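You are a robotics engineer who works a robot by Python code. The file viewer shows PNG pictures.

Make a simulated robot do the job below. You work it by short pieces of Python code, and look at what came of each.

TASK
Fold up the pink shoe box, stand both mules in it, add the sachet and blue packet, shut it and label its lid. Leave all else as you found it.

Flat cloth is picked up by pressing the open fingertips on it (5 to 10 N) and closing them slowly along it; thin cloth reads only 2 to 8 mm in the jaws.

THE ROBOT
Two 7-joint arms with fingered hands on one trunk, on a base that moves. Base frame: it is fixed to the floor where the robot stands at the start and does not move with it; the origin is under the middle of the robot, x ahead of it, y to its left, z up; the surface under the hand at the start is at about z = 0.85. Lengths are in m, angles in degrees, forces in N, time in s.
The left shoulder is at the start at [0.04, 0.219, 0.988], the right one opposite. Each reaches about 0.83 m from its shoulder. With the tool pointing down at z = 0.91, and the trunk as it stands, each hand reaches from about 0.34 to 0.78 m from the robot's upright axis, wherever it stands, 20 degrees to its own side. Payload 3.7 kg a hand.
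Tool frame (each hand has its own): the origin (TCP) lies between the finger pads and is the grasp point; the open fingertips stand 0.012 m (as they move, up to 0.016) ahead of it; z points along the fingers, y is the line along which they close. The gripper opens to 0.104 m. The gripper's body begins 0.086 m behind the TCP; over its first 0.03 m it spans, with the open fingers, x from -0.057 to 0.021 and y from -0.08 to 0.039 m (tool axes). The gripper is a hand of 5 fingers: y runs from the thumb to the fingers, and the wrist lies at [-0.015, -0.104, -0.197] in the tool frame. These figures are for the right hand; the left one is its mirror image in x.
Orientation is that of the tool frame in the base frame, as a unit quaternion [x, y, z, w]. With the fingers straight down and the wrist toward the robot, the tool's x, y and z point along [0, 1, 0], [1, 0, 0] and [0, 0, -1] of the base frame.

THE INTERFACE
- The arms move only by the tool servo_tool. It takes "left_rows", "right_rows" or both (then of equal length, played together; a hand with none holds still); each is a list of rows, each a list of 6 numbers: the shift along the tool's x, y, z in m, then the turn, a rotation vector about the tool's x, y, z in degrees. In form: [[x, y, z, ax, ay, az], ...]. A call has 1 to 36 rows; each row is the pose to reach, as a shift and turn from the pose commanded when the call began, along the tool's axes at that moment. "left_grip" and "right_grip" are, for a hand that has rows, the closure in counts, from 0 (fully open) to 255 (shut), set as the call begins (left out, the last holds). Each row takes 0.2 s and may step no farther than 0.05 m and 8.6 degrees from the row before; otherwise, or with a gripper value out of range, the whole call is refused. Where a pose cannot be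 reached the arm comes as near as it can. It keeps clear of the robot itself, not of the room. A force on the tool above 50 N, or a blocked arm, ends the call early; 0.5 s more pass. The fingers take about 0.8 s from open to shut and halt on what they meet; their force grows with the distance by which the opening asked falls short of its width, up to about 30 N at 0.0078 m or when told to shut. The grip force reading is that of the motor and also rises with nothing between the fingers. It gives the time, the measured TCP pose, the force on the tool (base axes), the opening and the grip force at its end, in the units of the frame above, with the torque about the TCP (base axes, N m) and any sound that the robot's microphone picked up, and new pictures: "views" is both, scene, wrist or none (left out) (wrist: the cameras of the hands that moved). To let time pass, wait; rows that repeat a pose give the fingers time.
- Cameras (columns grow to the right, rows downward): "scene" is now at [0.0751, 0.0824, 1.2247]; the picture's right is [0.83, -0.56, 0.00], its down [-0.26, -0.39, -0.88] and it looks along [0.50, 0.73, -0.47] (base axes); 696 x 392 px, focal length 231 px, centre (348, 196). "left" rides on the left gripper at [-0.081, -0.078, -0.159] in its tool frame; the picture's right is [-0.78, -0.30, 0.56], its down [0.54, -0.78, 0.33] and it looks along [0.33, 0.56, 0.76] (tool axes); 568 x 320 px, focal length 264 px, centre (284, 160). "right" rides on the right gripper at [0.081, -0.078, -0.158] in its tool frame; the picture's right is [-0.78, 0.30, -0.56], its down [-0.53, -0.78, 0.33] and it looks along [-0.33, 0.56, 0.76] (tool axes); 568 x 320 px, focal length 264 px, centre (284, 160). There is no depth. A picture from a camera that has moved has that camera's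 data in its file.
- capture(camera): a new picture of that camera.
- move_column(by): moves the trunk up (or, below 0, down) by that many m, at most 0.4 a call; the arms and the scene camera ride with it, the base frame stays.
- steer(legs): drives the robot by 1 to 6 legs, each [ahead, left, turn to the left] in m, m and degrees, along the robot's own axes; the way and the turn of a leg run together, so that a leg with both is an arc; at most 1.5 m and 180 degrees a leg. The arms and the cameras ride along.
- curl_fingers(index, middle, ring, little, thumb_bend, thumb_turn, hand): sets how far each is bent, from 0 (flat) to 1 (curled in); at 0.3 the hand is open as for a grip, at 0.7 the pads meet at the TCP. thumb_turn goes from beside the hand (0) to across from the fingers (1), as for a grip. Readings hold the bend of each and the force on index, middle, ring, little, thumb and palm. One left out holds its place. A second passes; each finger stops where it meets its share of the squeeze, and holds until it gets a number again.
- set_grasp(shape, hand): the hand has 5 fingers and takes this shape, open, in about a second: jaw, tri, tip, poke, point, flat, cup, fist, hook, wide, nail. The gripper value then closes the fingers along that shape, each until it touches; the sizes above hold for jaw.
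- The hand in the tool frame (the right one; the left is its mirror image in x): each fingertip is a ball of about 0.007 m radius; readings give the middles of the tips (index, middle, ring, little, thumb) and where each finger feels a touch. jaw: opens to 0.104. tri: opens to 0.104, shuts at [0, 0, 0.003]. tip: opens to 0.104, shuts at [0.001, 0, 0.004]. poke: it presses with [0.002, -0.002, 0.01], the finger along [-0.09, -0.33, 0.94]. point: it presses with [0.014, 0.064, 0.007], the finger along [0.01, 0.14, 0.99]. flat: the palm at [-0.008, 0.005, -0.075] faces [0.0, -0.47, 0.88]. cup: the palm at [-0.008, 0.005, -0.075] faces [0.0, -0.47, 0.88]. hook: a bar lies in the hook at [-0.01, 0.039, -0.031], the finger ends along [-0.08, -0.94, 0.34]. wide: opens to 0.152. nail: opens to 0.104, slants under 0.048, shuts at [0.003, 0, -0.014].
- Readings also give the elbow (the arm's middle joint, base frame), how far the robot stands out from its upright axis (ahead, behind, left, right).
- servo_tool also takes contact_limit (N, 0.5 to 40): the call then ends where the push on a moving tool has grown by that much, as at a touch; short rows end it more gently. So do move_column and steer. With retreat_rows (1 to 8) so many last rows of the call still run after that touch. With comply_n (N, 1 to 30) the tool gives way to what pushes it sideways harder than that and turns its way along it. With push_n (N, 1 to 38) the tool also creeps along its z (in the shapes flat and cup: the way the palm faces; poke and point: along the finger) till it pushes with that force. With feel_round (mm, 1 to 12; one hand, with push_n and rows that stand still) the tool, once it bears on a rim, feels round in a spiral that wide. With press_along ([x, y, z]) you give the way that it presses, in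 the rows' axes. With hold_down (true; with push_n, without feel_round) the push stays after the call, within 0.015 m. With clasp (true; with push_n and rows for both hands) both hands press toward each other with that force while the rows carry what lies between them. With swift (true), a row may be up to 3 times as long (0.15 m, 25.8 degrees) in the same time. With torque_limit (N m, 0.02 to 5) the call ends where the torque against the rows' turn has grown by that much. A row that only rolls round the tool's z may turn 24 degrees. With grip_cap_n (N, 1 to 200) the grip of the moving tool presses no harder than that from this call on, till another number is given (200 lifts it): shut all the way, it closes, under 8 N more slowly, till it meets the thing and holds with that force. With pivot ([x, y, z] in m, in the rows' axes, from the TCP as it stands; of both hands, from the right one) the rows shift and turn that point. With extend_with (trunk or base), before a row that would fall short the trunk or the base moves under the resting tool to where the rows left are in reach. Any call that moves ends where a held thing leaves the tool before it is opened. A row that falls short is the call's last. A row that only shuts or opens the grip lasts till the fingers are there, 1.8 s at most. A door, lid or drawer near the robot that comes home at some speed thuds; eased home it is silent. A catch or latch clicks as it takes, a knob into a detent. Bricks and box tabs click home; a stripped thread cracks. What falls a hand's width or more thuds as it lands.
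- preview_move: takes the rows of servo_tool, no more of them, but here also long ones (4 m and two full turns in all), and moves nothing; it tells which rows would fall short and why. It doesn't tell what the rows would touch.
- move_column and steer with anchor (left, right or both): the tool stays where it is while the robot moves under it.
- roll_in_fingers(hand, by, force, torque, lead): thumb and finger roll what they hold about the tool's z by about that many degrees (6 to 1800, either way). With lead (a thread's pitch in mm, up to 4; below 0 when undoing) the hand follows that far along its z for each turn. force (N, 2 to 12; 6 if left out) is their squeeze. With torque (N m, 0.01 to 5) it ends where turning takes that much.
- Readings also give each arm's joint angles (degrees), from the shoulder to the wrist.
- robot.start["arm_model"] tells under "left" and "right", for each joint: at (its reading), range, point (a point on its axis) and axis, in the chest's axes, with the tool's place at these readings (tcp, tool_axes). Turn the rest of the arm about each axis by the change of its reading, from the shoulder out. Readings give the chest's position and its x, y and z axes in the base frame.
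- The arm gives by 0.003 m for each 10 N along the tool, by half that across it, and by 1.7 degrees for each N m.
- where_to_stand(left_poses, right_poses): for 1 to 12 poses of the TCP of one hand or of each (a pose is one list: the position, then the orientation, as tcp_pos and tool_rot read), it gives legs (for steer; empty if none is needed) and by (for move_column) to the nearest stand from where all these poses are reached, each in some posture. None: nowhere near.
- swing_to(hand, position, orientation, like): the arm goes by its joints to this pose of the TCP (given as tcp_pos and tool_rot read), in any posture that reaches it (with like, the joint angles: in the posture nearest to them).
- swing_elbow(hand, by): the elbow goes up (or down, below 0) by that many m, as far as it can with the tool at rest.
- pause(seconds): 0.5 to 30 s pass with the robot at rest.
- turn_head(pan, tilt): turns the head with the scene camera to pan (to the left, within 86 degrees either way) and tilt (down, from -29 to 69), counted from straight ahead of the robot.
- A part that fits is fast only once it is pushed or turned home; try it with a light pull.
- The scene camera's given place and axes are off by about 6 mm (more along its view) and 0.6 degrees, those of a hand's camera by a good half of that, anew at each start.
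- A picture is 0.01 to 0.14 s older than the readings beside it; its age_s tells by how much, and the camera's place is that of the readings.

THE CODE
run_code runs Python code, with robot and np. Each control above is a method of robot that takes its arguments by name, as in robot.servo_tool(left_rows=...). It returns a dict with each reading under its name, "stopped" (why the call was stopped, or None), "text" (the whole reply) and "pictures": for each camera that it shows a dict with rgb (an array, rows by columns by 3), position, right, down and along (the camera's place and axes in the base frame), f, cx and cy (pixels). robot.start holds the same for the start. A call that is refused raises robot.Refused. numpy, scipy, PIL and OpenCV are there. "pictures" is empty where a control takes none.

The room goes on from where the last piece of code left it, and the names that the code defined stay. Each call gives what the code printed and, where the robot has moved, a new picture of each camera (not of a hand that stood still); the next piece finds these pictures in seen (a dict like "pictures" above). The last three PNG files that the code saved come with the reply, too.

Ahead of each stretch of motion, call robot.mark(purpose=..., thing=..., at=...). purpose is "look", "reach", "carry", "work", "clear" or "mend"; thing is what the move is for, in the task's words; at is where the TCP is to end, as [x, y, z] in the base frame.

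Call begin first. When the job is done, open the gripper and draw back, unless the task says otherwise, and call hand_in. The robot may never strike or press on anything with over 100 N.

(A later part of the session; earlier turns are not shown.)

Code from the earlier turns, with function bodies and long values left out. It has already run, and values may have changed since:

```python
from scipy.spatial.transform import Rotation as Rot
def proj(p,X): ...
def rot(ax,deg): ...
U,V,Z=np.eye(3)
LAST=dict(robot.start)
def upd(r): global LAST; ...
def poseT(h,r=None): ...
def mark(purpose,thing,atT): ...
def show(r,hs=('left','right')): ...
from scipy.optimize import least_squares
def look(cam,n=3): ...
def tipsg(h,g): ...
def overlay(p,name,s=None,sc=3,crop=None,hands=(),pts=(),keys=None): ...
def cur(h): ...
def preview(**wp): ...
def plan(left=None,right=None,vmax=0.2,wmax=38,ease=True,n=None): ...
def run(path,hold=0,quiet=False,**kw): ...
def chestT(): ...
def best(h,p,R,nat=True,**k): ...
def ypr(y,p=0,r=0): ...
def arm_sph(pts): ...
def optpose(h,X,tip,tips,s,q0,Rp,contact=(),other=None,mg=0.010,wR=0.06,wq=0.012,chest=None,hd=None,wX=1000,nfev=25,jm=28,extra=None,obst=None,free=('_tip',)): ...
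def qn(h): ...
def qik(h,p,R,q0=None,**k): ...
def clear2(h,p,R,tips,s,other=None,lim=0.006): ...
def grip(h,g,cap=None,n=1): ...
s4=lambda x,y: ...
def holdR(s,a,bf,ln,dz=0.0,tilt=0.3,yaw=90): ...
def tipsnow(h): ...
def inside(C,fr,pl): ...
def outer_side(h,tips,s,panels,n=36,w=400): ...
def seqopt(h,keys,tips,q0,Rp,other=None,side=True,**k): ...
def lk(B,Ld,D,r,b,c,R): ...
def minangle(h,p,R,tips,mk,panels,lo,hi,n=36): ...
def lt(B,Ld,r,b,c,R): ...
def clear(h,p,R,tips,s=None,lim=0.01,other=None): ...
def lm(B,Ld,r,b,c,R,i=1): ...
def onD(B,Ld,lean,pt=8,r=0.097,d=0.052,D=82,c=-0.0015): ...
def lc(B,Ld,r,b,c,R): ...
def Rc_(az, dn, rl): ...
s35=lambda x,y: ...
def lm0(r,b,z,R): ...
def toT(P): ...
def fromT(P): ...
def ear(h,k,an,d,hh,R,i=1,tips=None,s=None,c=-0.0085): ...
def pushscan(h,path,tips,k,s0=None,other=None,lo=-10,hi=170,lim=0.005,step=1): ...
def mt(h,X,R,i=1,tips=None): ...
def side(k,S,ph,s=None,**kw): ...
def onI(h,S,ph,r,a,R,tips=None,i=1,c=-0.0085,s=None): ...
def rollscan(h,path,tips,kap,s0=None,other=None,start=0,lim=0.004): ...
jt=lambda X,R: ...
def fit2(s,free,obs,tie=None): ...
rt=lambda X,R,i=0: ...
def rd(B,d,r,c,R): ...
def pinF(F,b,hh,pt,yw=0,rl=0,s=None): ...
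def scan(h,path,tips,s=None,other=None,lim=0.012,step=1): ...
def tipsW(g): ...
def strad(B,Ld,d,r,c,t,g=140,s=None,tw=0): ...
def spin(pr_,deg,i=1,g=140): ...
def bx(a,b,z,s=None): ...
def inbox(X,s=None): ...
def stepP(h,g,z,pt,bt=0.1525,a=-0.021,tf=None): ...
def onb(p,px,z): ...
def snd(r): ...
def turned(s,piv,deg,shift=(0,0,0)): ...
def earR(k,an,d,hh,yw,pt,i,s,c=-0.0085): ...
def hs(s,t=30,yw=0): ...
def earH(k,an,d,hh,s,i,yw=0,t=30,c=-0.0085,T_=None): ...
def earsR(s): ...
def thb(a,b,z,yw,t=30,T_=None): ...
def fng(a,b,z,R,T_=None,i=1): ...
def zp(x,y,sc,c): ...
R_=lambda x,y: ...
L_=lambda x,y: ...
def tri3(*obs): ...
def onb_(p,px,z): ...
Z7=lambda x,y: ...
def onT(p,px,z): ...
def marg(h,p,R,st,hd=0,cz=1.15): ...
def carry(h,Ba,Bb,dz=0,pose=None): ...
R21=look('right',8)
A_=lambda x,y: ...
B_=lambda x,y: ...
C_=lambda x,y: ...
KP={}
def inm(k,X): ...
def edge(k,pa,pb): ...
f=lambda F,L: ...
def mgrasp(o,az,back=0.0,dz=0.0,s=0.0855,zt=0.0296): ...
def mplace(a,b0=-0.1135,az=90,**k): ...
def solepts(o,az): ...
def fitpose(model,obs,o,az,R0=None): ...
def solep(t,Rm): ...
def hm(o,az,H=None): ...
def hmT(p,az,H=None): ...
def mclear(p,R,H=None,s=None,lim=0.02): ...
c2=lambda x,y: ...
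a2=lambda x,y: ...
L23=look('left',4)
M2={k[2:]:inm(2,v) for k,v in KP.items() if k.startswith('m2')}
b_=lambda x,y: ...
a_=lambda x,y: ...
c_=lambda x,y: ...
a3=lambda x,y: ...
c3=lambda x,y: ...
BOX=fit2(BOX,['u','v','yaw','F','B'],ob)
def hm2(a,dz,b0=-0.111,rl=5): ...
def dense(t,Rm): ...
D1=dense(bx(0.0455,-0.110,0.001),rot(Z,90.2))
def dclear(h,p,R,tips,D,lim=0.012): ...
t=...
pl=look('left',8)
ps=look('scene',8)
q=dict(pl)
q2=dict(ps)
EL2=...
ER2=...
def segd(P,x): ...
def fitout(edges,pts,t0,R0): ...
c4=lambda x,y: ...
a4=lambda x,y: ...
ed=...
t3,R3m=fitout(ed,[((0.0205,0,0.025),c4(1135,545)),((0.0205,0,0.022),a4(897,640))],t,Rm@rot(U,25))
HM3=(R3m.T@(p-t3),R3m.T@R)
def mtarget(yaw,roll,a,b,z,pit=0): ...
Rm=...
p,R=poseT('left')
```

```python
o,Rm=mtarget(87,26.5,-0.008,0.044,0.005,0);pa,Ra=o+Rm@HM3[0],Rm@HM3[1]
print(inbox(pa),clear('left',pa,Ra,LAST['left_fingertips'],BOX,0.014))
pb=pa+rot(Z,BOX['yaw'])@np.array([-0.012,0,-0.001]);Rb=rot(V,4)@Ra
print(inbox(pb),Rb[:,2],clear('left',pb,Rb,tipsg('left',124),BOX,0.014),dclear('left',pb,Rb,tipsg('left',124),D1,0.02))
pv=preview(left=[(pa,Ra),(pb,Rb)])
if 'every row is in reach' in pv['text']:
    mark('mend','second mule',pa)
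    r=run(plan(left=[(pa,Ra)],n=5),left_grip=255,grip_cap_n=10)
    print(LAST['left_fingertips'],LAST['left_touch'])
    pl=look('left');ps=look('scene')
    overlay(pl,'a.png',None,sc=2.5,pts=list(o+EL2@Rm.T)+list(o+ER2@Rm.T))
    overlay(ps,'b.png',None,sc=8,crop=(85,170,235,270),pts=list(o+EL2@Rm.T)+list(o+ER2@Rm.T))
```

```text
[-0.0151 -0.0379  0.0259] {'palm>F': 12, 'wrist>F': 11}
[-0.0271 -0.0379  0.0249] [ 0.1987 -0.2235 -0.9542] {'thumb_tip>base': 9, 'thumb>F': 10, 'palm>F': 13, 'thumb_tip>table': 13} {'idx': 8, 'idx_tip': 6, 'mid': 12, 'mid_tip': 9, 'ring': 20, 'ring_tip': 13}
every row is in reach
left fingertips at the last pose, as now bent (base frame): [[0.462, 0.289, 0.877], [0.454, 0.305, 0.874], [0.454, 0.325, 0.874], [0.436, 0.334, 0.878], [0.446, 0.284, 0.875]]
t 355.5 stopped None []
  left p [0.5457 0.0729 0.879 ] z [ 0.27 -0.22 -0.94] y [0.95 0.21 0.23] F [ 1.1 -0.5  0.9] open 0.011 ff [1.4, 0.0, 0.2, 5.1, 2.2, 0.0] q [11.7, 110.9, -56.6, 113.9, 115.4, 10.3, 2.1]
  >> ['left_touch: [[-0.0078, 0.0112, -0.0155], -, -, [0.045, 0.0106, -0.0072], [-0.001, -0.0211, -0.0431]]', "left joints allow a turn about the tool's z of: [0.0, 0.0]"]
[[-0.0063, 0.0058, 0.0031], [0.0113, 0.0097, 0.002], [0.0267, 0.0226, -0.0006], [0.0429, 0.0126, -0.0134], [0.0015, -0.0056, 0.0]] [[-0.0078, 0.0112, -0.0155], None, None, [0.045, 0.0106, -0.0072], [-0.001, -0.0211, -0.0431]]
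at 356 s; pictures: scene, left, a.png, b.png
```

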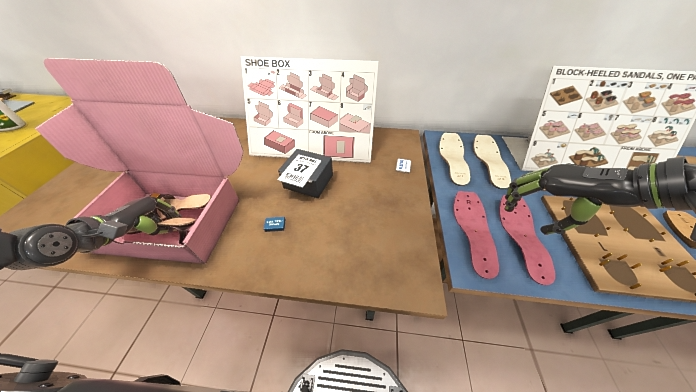

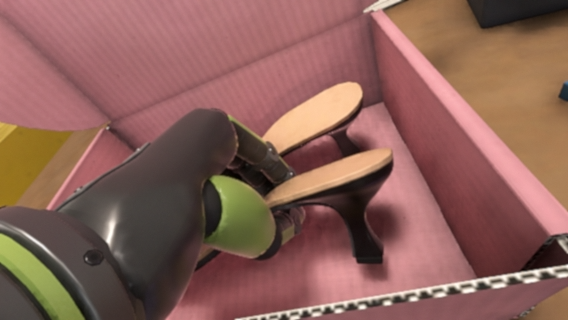

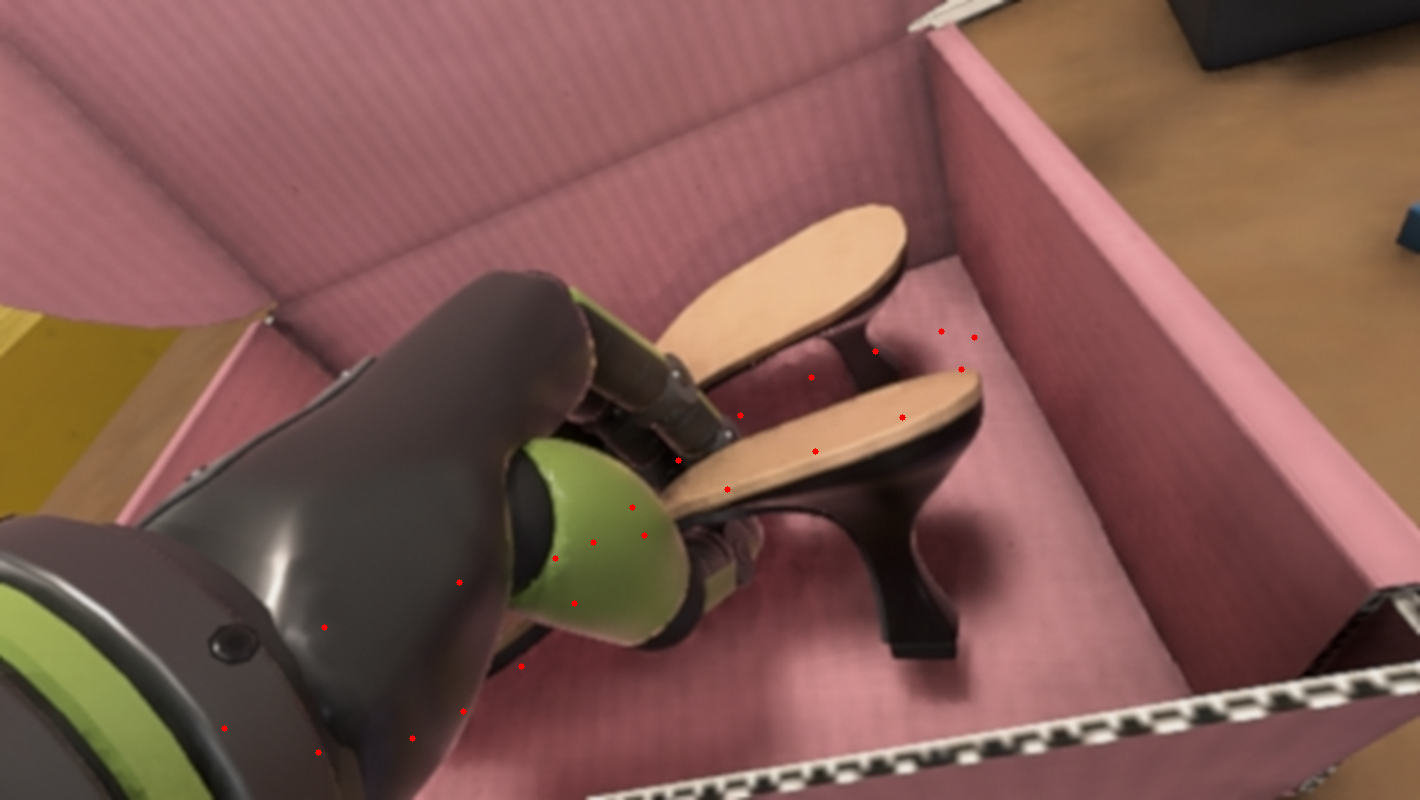

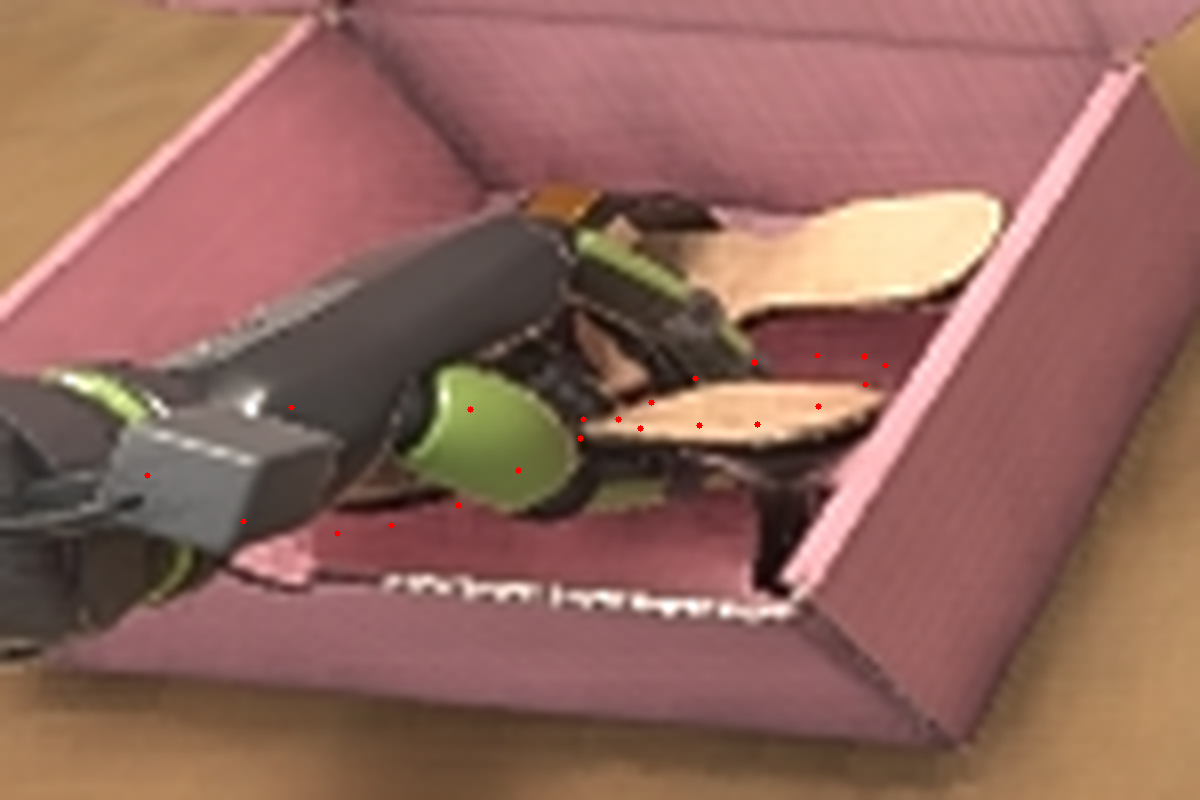

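```python
pl=look('left',8);ps=look('scene',8)
c5=lambda x,y:(pl,zp(x,y,2.5,(0,0)));a5=lambda x,y:(ps,zp(x,y,8,(85,170)))
ed=[(EL2,c5(*x)) for x in [(972,388),(930,413),(860,445),(790,472),(730,490),(680,508),(525,622),(497,650)]]+[(ER2,c5(*x)) for x in [(950,371),(890,386),(810,412),(740,438),(700,462),(668,492)]]
ed+=[(EL2,a5(*x)) for x in [(860,410),(810,432),(750,443),(680,440),(620,435),(420,492),(360,497)]]+[(ER2,a5(*x)) for x in [(860,386),(790,384),(720,384),(665,398)]]
pts=[(M2['heelFL'],c5(890,645)),(M2['heelBL'],c5(958,645)),(M2['heelFL'],c5(890,645)),(M2['heelBL'],c5(958,645)),((0.0205,0,0.025),c5(888,555))]
t4,R4m=fitout(ed,pts,o,Rm@rot(U,8))
for n,X in dict(heelR=(0.02,-0.0075,0),heelL=(0.02,0.0075,0),ballR=(0.155,-0.035,0.001),ballL=(0.155,0.035,0.001),toeR=(0.226,-0.018,0.004),com=(0.11,0,0.024),strapR=(0.16,-0.03,0.03)).items(): print(n,inbox(t4+R4m@np.array(X)).round(4))
overlay(pl,'a.png',None,sc=5,crop=(170,110,420,320),pts=list(t4+EL2@R4m.T)+list(t4+ER2@R4m.T)+[t4+R4m@M2[k] for k in('heelBL','heelBR','heelFL','heelFR')])
p,R=poseT('left');print([(R4m.T@(p+R@np.array(x)-t4)).round(3) for x in LAST['left_touch'] if x],[(inbox(p+R@np.array(x))).round(3) for x in LAST['left_fingertips']])
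```

```text
res [ 0.8  1.9  1.4  1.2  0.7  0.3  0.4  0.1  0.1  0.1  0.6  0.6  0.2  2.2  0.1  0.8  0.9  1.2  0.8  0.2  0.3  0.2  0.5  0.3  0.6  0.5  0.6 -0.8  0.2
  0.5  0.6 -0.8  0.2  3.6 -3.8]
o [-0.0594 -0.1026  0.0174] ypr [82.8 -2.2 34.4]
heelR [-0.0504 -0.0835  0.0139]
heelL [-0.0627 -0.0821  0.0224]
ballR [-0.0075  0.0471  0.0044]
ballL [-0.0649  0.054   0.0439]
toeR [-0.0094  0.1186  0.0192]
com [-0.03    0.0034  0.0414]
strapR [0.0052 0.0492 0.0313]
[array([ 0.072, -0.022,  0.046]), array([ 0.118, -0.025,  0.019]), array([0.074, 0.02 , 0.037])] [array([-0.006, -0.043,  0.027]), array([-0.005, -0.025,  0.024]), array([ 0.005, -0.007,  0.025]), array([-0.01 ,  0.009,  0.031]), array([-0.019, -0.037,  0.025])]
at 356 s; pictures: a.png
```

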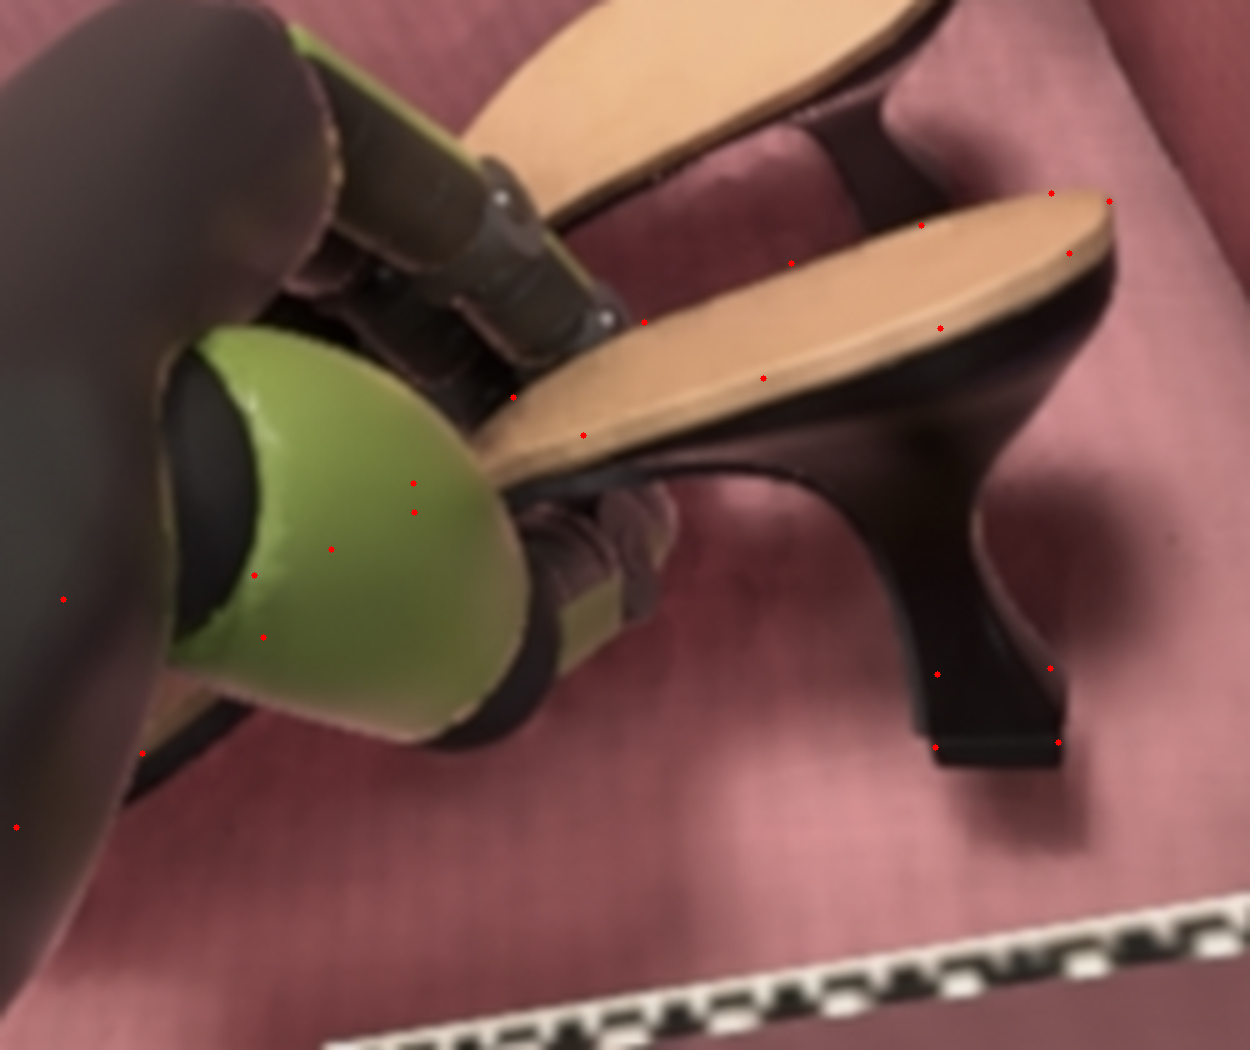

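```python
p,R=cur('left')
pb=p+rot(Z,BOX['yaw'])@np.array([-0.014,0,-0.002]);Rb=rot(V,4)@R
pv=preview(left=[(pb,Rb)])
if 'every row is in reach' in pv['text']:
    r=run(plan(left=[(pb,Rb)],n=2),hold=2,left_grip=150,grip_cap_n=10);snd(r)
    print(LAST['left_fingertips'],LAST['left_touch'])
    pl=look('left');ps=look('scene')
    overlay(pl,'a.png',None,sc=2.5)
    overlay(ps,'b.png',None,sc=8,crop=(85,170,235,270))
```

```text
every row is in reach
left fingertips at the last pose, as now bent (base frame): [[0.458, 0.287, 0.875], [0.451, 0.303, 0.872], [0.453, 0.324, 0.872], [0.433, 0.333, 0.878], [0.444, 0.286, 0.874]]
t 356.8 stopped None []
  left p [0.5294 0.0717 0.8734] z [ 0.2  -0.24 -0.95] y [0.97 0.2  0.15] F [-0.4 -0.1 -0.4] open 0.0444 ff [0.1, 0.0, 0.0, 0.1, 0.0, 0.0] q [13.2, 112.0, -57.4, 114.2, 114.5, 5.3, 4.1]
  >> ['left_mean force: [0.11, -0.03, 0.77]', 'right_mean force: [-0.16, 0.01, -0.19]', "left joints allow a turn about the tool's z of: [0.0, -40.0]"]
SOUND: []
[[-0.0056, 0.0288, 0.004], [0.0109, 0.0292, 0.0038], [0.027, 0.0291, -0.0005], [0.0428, 0.0315, -0.0115], [-0.0001, -0.031, 0.0031]] [[-0.0078, 0.0112, -0.0155], None, None, [0.045, 0.0106, -0.0072], [-0.001, -0.0211, -0.0431]]
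at 357 s; pictures: scene, left, a.png, b.png
```

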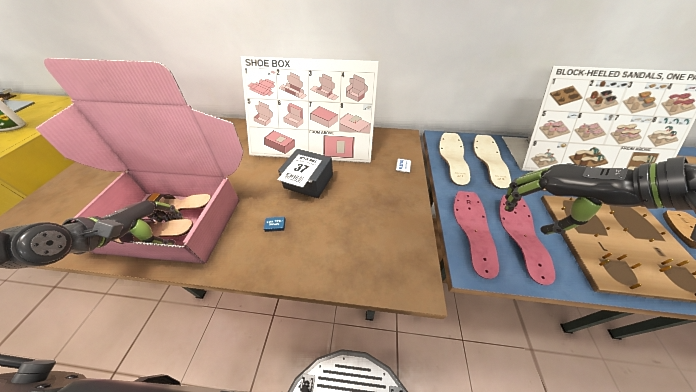

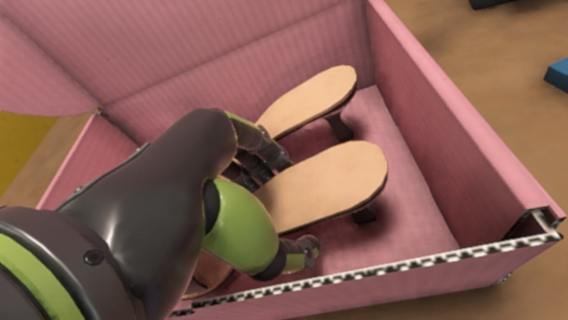

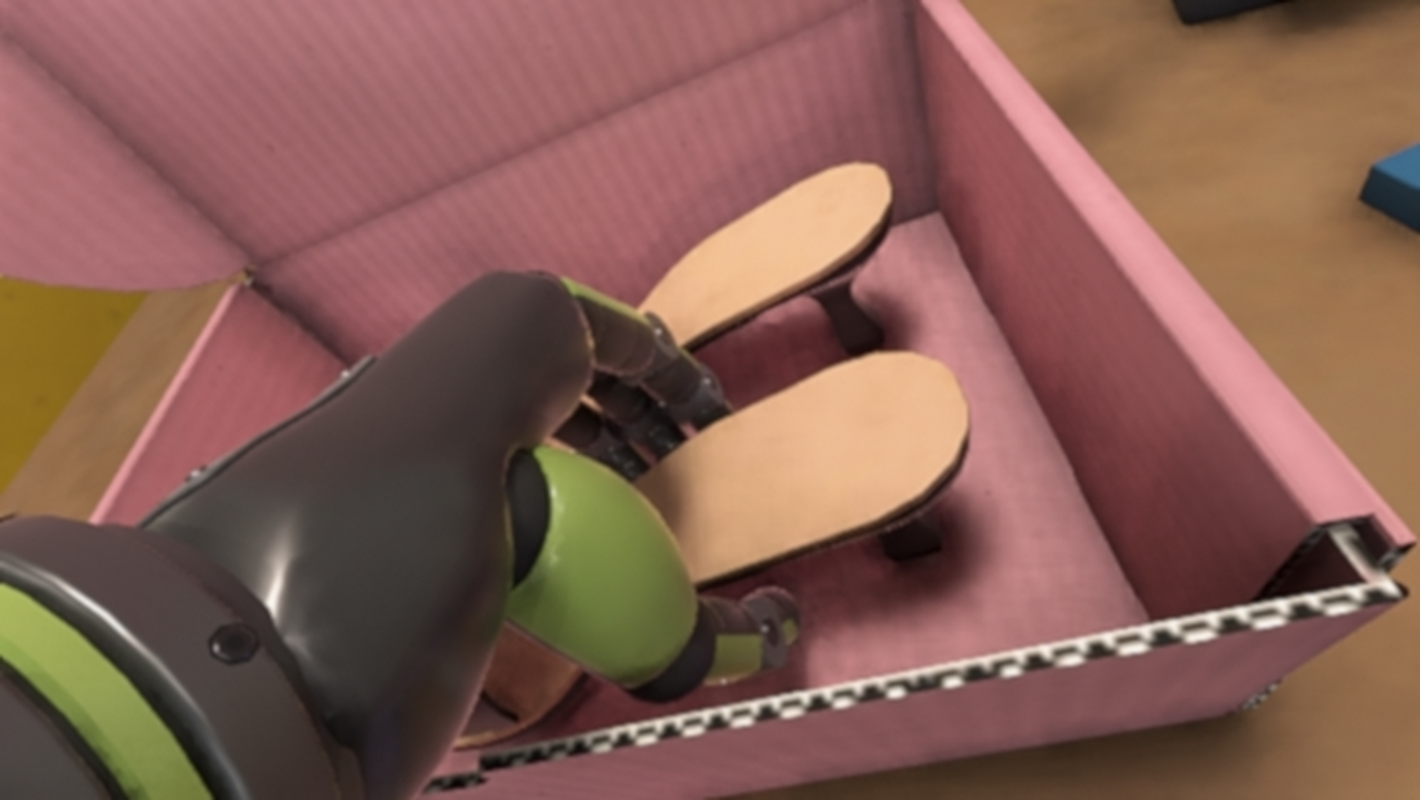

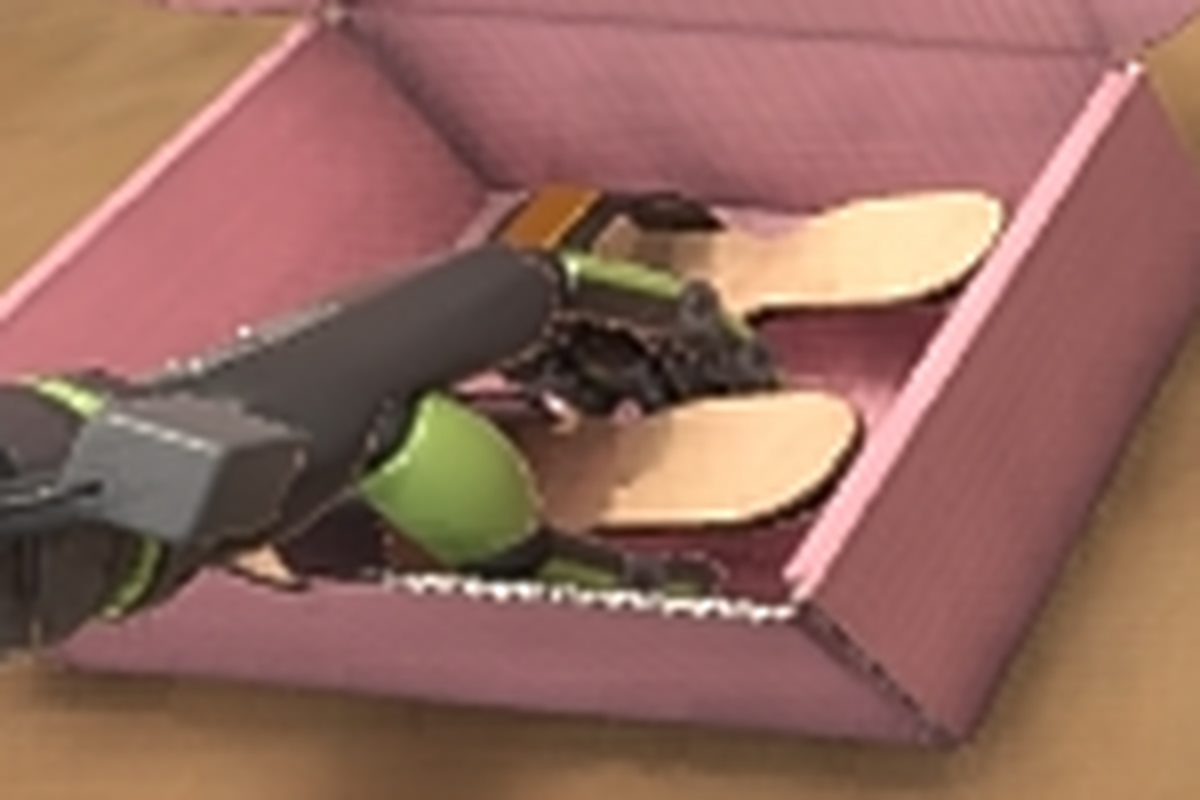

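```python
pl=look('left',8);ps=look('scene',8)
ed=[(EL2,c5(*x)) for x in [(965,440),(935,482),(880,515),(800,548),(705,580),(545,712),(490,738)]]+[(ER2,c5(*x)) for x in [(935,358),(880,352),(800,382),(735,410),(680,445),(640,478)]]
ed+=[(EL2,a5(*x)) for x in [(845,450),(800,495),(740,520),(660,524),(590,528)]]+[(ER2,a5(*x)) for x in [(840,397),(790,390),(700,397)]]
pts=[(M2['heelFL'],c5(897,563)),(M2['heelBL'],c5(943,547)),(M2['strapRL'],c5(520,718)),(M2['toeL'],a5(230,565))]
t5,R5m=fitout(ed,pts,bx(-0.04,-0.105,0.001),rot(Z,90))
for n,X in dict(heel=(0.02,0,0),ball=(0.155,0,0.001),ballL=(0.165,0.037,0.001),toe=(0.227,0,0.004),back=(0,0,0.06)).items(): print(n,inbox(t5+R5m@np.array(X)).round(4))
D2=dense(t5,R5m);p,R=poseT('left');print('TCP in mule',(R5m.T@(p-t5)).round(4),[(R5m.T@(p+R@np.array(x)-t5)).round(3) for x in tipsg('left',124)])
overlay(ps,'a.png',None,sc=16,crop=(385,148,425,182))
overlay(ps,'b.png',None,sc=16,crop=(252,205,297,242))
overlay(R21,'c.png',None,sc=16,crop=(292,102,342,142))
```

```text
res [ 0.2  0.4  0.4  1.   0.1  0.7  0.1  0.2  0.7  2.2  0.4  1.   0.1  0.8  0.1  0.1  0.1  0.4  0.7  0.4  1.3  0.6 -2.1  0.9 -1.3 -0.2  1.1 -1.4 -0.1]
o [-0.0366 -0.1083  0.002 ] ypr [91.6  1.9 -0.9]
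heel [-0.0367 -0.0883  0.0013]
ball [-0.0375  0.0467 -0.0023]
ballL [-0.0746  0.0564 -0.0031]
toe [-0.038   0.1187 -0.0017]
back [-0.0375 -0.1063  0.0619]
TCP in mule [ 0.0698 -0.0076  0.0212] [array([ 0.069, -0.042,  0.024]), array([ 0.085, -0.04 ,  0.02 ]), array([ 0.102, -0.038,  0.02 ]), array([ 0.12 , -0.032,  0.031]), array([0.063, 0.026, 0.014])]
at 357 s; pictures: a.png, b.png, c.png
```

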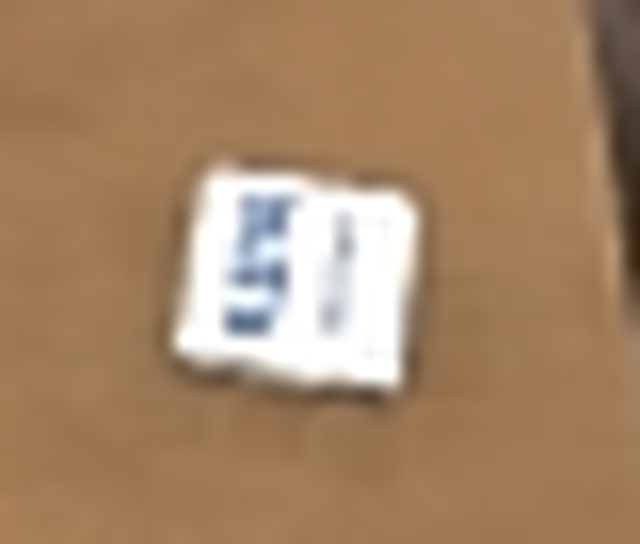

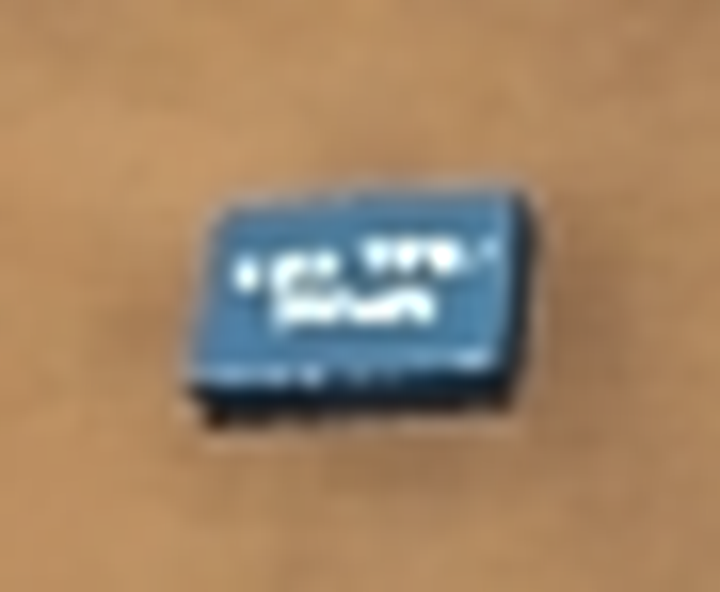

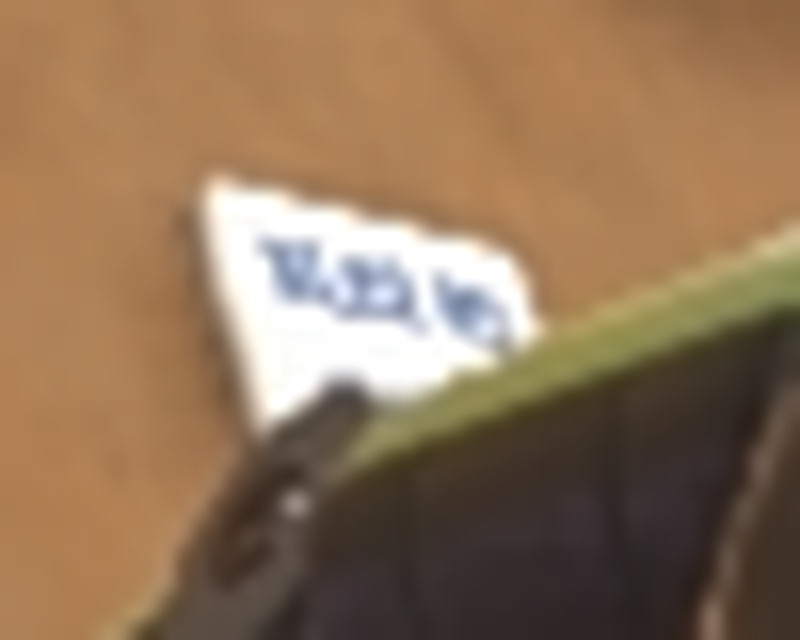

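```python
s_=lambda x,y:(ps,zp(x,y,16,(385,148)));r_=lambda x,y:(R21,zp(x,y,16,(292,102)));k_=lambda x,y:(ps,zp(x,y,16,(252,205)))
for n,o in dict(sNL=[s_(173,352),r_(205,175)],sFL=[s_(205,165),r_(510,245)],pFL=[k_(218,203),c3(1322,232)],pFR=[k_(512,187),c3(1470,130)],pNR=[k_(500,368),c3(1620,203)],pNL=[k_(188,385),c3(1460,315)],pNLb=[k_(205,428),c3(1448,340)]).items():
    X,e=tri3(*o);KP[n]=X;print(n,X.round(4),e)
SC=np.array([onT(*s_(*x),0.855) for x in[(205,165),(420,192),(403,390),(173,352)]]);print(SC,SC.mean(0),[np.linalg.norm(SC[i]-SC[i-1]).round(4) for i in range(4)],np.degrees(np.arctan2(*(SC[0]+SC[1]-SC[2]-SC[3])[1::-1])))
overlay(ps,'a.png',None,sc=14,crop=(268,138,345,208))
overlay(L23,'b.png',None,sc=7,crop=(390,0,560,115))
```

```text
sNL [ 0.8395 -0.4823  0.8562] [array([ 0. , -0.2]), array([-0.3,  0.1])]
sFL [ 0.8973 -0.4897  0.8575] [array([-0., -0.]), array([-0.,  0.])]
pFL [ 0.601  -0.1338  0.8635] [array([-0.,  0.]), array([-0.1, -0.1])]
pFR [ 0.6101 -0.1814  0.8636] [array([ 0. , -0.1]), array([0.1, 0.2])]
pNR [ 0.5768 -0.1892  0.8613] [array([ 0.1, -0.2]), array([0.3, 0.5])]
pNL [ 0.5671 -0.1409  0.8621] [array([ 0. , -0.1]), array([0.1, 0.3])]
pNLb [ 0.5667 -0.1408  0.8508] [array([ 0.1, -0.3]), array([0.3, 0.7])]
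[[ 0.9003 -0.4902  0.855 ]
 [ 0.8965 -0.5352  0.855 ]
 [ 0.8336 -0.5279  0.855 ]
 [ 0.8398 -0.4823  0.855 ]] [ 0.8675 -0.5089  0.855 ] [np.float64(0.061), np.float64(0.0452), np.float64(0.0633), np.float64(0.0461)] -6.996220488863017
at 357 s; pictures: a.png, b.png
```

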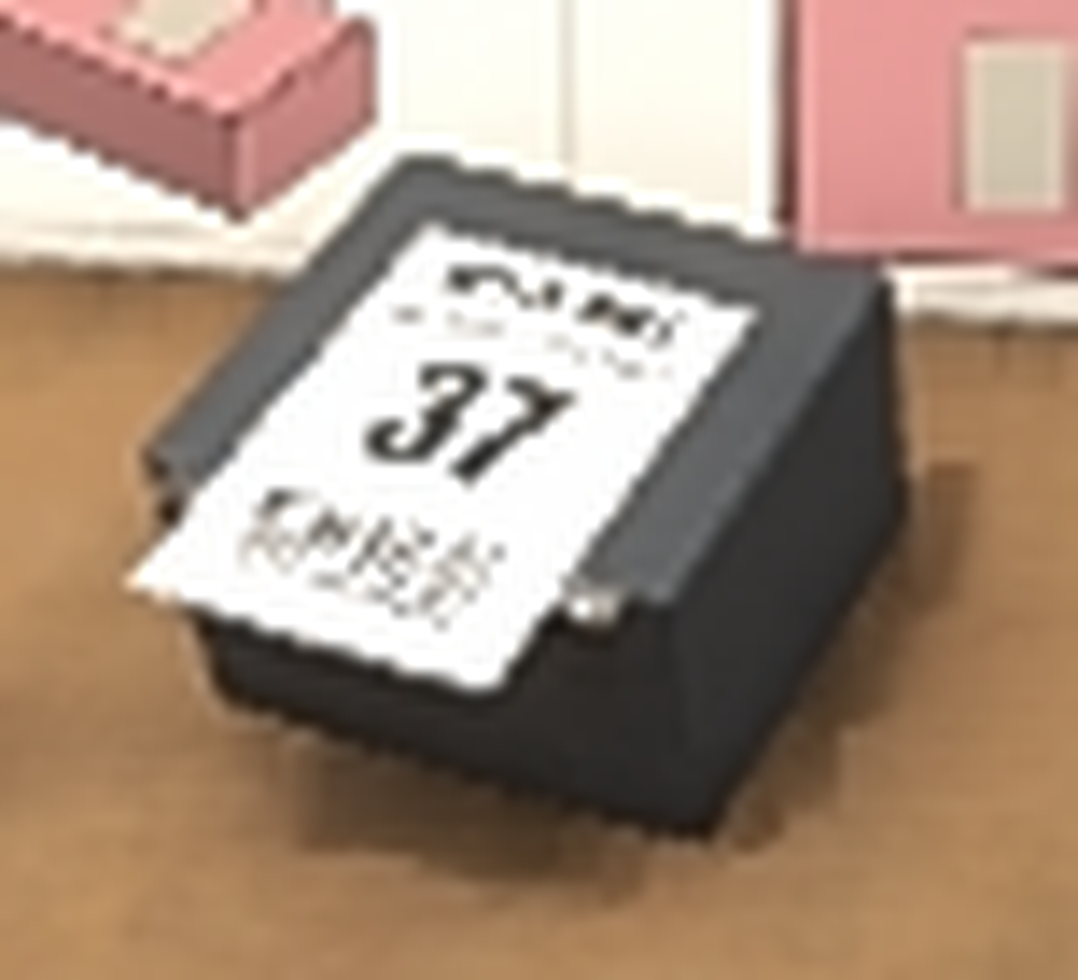

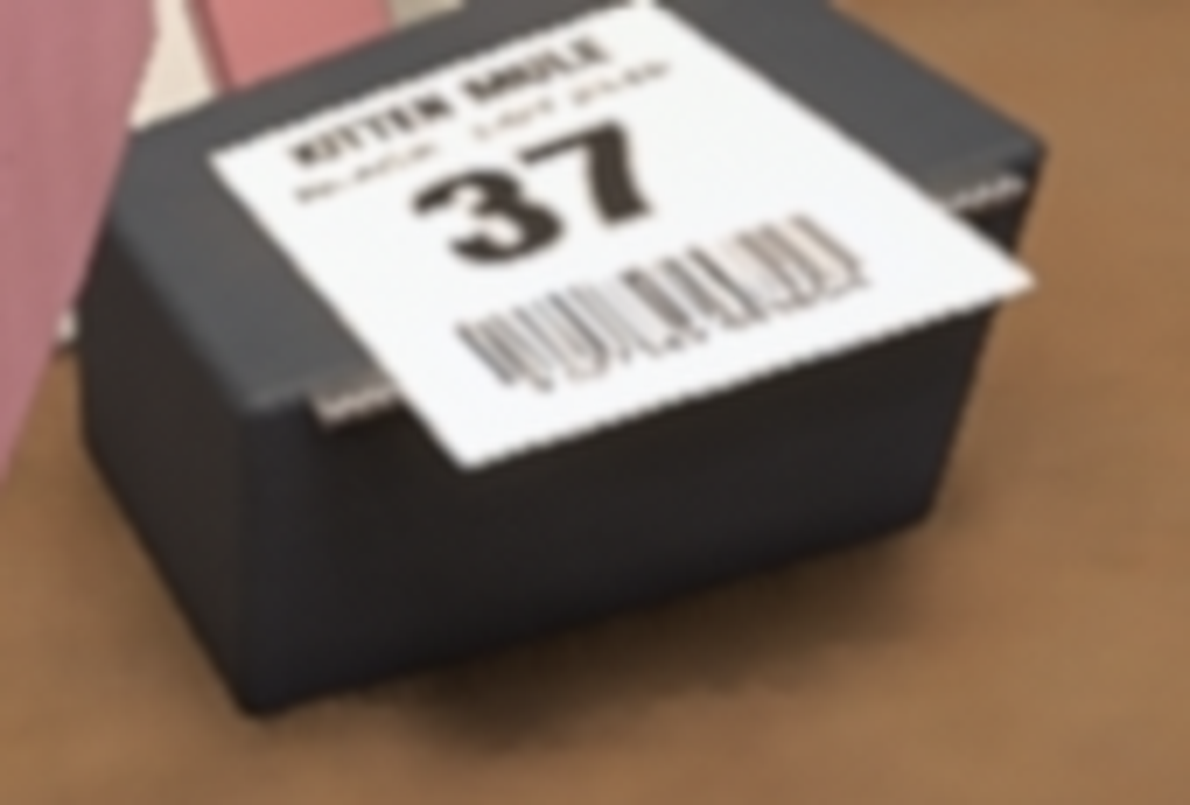

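```python
l1=lambda x,y:(ps,zp(x,y,14,(268,138)));l2=lambda x,y:(L23,zp(x,y,7,(390,0)))
for n,o in dict(lFL=[l1(428,227),l2(208,155)],lFR=[l1(760,307),l2(648,-3)],lNR=[l1(492,692),l2(1036,283)],lNL=[l1(127,582),l2(465,470)],dTL=[l1(143,458),l2(243,410)],dTR=[l1(668,603),l2(1046,145)],dBR=[l1(712,838),l2(928,520)],dBL=[l1(220,695),l2(250,715)]).items():
    X,e=tri3(*o);KP[n]=X;print(n,X.round(4),e)
for n,x,z in(('dFarL',(412,155),0.906),('dFarR',(890,265),0.906),('dFarRb',(907,510),0.85)): print(n,onT(*l1(*x),z))
S23=ps
print(np.linalg.norm(KP['lFL']-KP['lNL']),np.linalg.norm(KP['lNR']-KP['lNL']),np.degrees(np.arctan2(*(KP['lFL']+KP['lFR']-KP['lNL']-KP['lNR'])[1::-1])))
overlay(ps,'a.png',None,sc=10,crop=(238,55,380,165))
overlay(R21,'b.png',None,sc=8,crop=(265,0,435,90))
```

```text
lFL [ 0.799  -0.1814  0.9241] [array([-0.,  0.]), array([-0.1, -0. ])]
lFR [ 0.7811 -0.2572  0.9233] [array([0. , 0.2]), array([-0.2, -0.4])]
lNR [ 0.6683 -0.2279  0.9222] [array([ 0. , -0.3]), array([0.3, 0.6])]
lNL [ 0.6856 -0.1519  0.9238] [array([-0. ,  0.2]), array([-0.3, -0.5])]
dTL [ 0.7253 -0.1414  0.9207] [array([-0. , -0.2]), array([0.2, 0.5])]
dTR [ 0.6962 -0.2554  0.921 ] [array([-0. , -0.2]), array([0.2, 0.4])]
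dBR [ 0.6972 -0.2567  0.8498] [array([-0. ,  0.1]), array([-0.2, -0.2])]
dBL [ 0.7244 -0.1425  0.8514] [array([-0.,  0.]), array([-0.1, -0.1])]
dFarL [ 0.8464 -0.162   0.906 ]
dFarR [ 0.8197 -0.2774  0.906 ]
dFarRb [ 0.801  -0.2812  0.85  ]
0.11710943268177633 0.07797001433699115 -14.571123636784273
at 357 s; pictures: a.png, b.png
```

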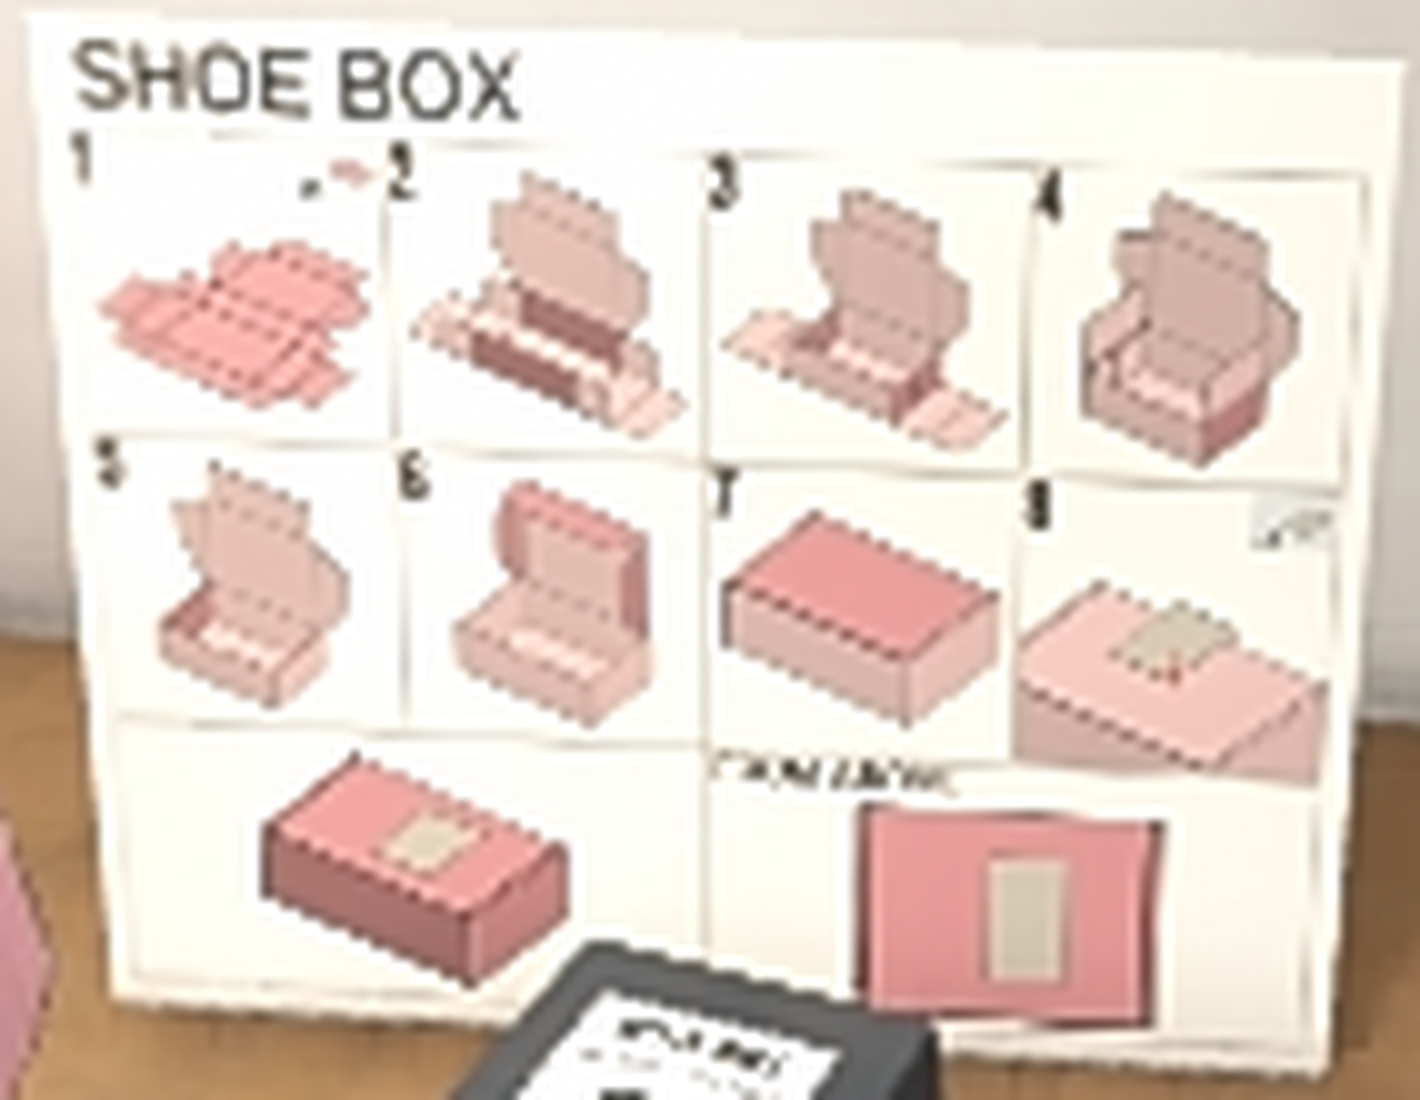

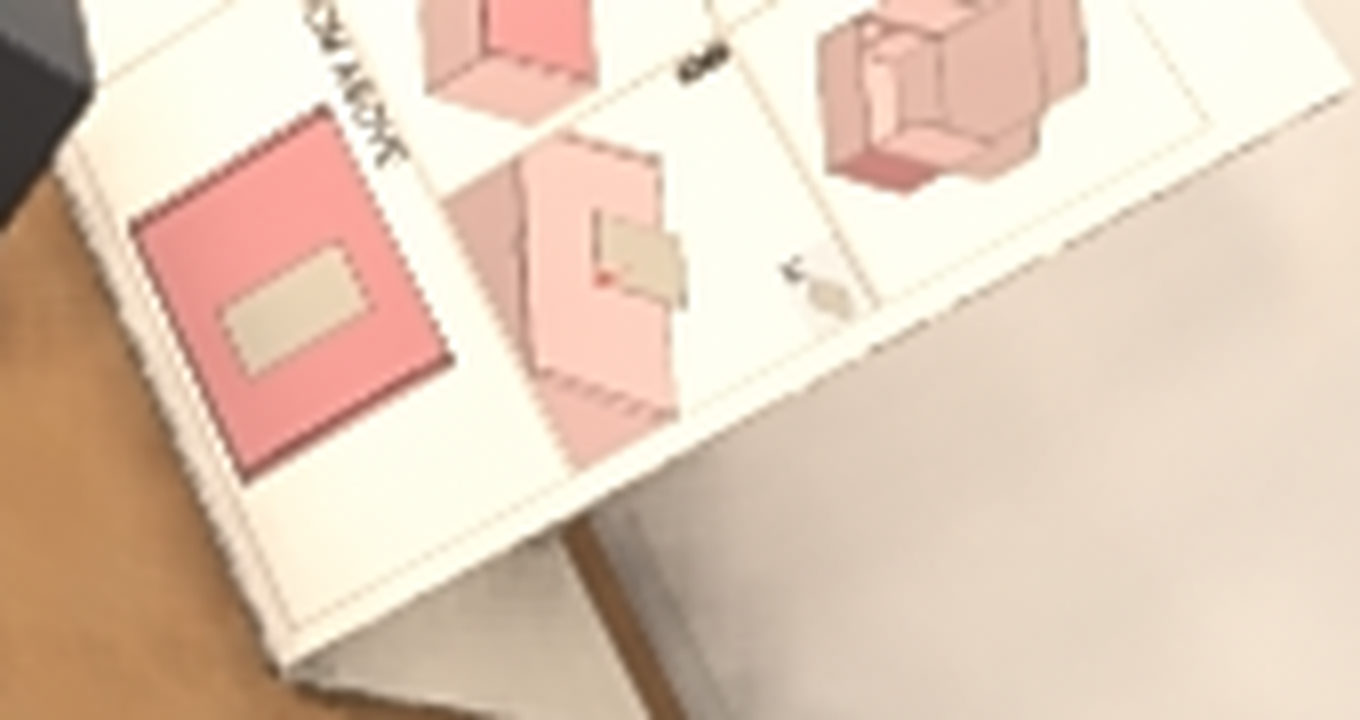

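```python
SA=np.array([0.866,-0.5085,0.85]);SAZ=-7.0
PK=(KP['pFL']+KP['pFR']+KP['pNR']+KP['pNL'])/4;PK[2]=0.85;PAZ=np.degrees(np.arctan2(*(KP['pFR']+KP['pNR']-KP['pFL']-KP['pNL'])[1::-1]));print(PK,PAZ)
print(chestT(),qn('right'))
for y,p_,r_2 in((-7,0,0),(-7,0,15),(-7,0,-15),(-7,4,0),(83,0,0),(83,0,25),(83,0,35)):
    print(y,p_,r_2,best('right',SA+[0,0,0.011],ypr(y,p_,r_2)),ypr(y,p_,r_2)[:,2].round(2))
for r_2 in (0,15,-15):print('pack',best('left',PK+[0,0,0.011],ypr(PAZ,0,r_2)))
pv=preview(right=[(SA+[-0.03,-0.01,0.08],ypr(-7,5)),(SA+[0,0,0.011],ypr(-7))])
```

```text
[ 0.5888 -0.1613  0.85  ] -78.91638645581511
(array([ 0.1622, -0.4023,  1.1528]), 0.6999999999999993) [ 35.   90.2 -25.9 120.3 111.8 -56.  -23.7]
-7 0 0 (35, array([ 80.,  12., -90.,  47.,  55., -57.,  54.]), array([ 0.51, -0.67,  1.1 ])) [ 0.  0. -1.]
-7 0 15 (43, array([ 78.,  20., -87.,  53.,  62., -47.,  55.]), array([ 0.5 , -0.71,  1.09])) [ 0.03  0.26 -0.97]
-7 0 -15 (-1, None, None) [-0.03 -0.26 -0.97]
-7 4 0 (37, array([ 80.,  14., -90.,  53.,  48., -56.,  60.]), array([ 0.51, -0.68,  1.1 ])) [ 0.07 -0.01 -1.  ]
83 0 0 (-1, None, None) [ 0.  0. -1.]
83 0 25 (-1, None, None) [-0.42  0.05 -0.91]
83 0 35 (-1, None, None) [-0.57  0.07 -0.82]
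pack (42, array([ 63.,  65., -73., 102., 106., -60., -53.]), array([0.33, 0.1 , 1.09]))
pack (30, array([ 52.,  70., -65., 114.,  91., -49., -50.]), array([0.3 , 0.11, 1.08]))
pack (43, array([ 68.,  58., -78.,  88., 118., -72., -54.]), array([0.37, 0.08, 1.09]))
every row is in reach
right fingertips at the last pose, as now bent (base frame): [[1.03, -0.078, 0.857], [1.035, -0.094, 0.858], [1.041, -0.11, 0.861], [1.048, -0.124, 0.873], [0.97, -0.104, 0.858]]
at 357 s; pictures: scene
```

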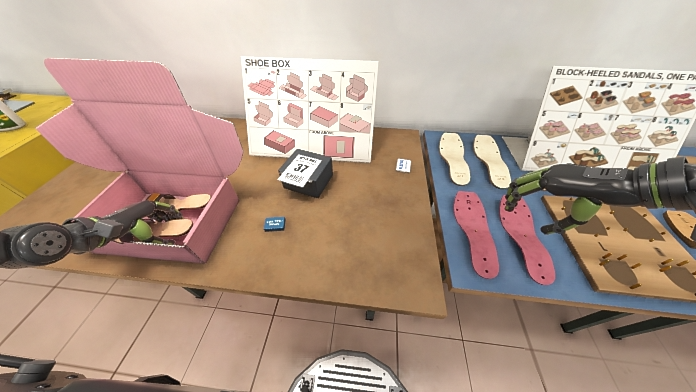

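```python
mark('reach','sachet',SA+[0,0,0.011])
r=upd(robot.set_grasp(shape='tip',hand='right'));show(r,['right']);print(LAST['right_fingertips']);print([l for l in r['text'].split('\n') if 'bend' in l or 'curl' in l])
TT=np.array(LAST['right_fingertips'])
pr=look('right');ps=look('scene');overlay(pr,'a.png',None,sc=2.5);overlay(ps,'b.png',None,sc=6,crop=(480,130,696,260))
```

```text
t 357.7 stopped None []
  right p [ 0.5547 -0.6957  1.0165] z [ 0.08  0.11 -0.99] y [0.63 0.77 0.13] F [0.6 0.3 0.3] open 0.0974 ff [0.0, 0.1, 0.0, 0.0, 0.1, 0.0] q [35.0, 90.2, -25.9, 120.3, 111.8, -55.9, -23.7]
[[0.0, 0.0572, 0.0035], [-0.0084, -0.004, -0.0443], [-0.0251, -0.0064, -0.0498], [-0.0372, -0.0089, -0.0576], [0.0002, -0.0589, 0.0013]]
['left_bend: [0.54, 0.54, 0.54, 0.54, 0.53, 1.0]', 'right_bend: [0.31, 0.92, 0.92, 0.93, 0.34, 0.97]']
at 361 s; pictures: scene, right, a.png, b.png
```

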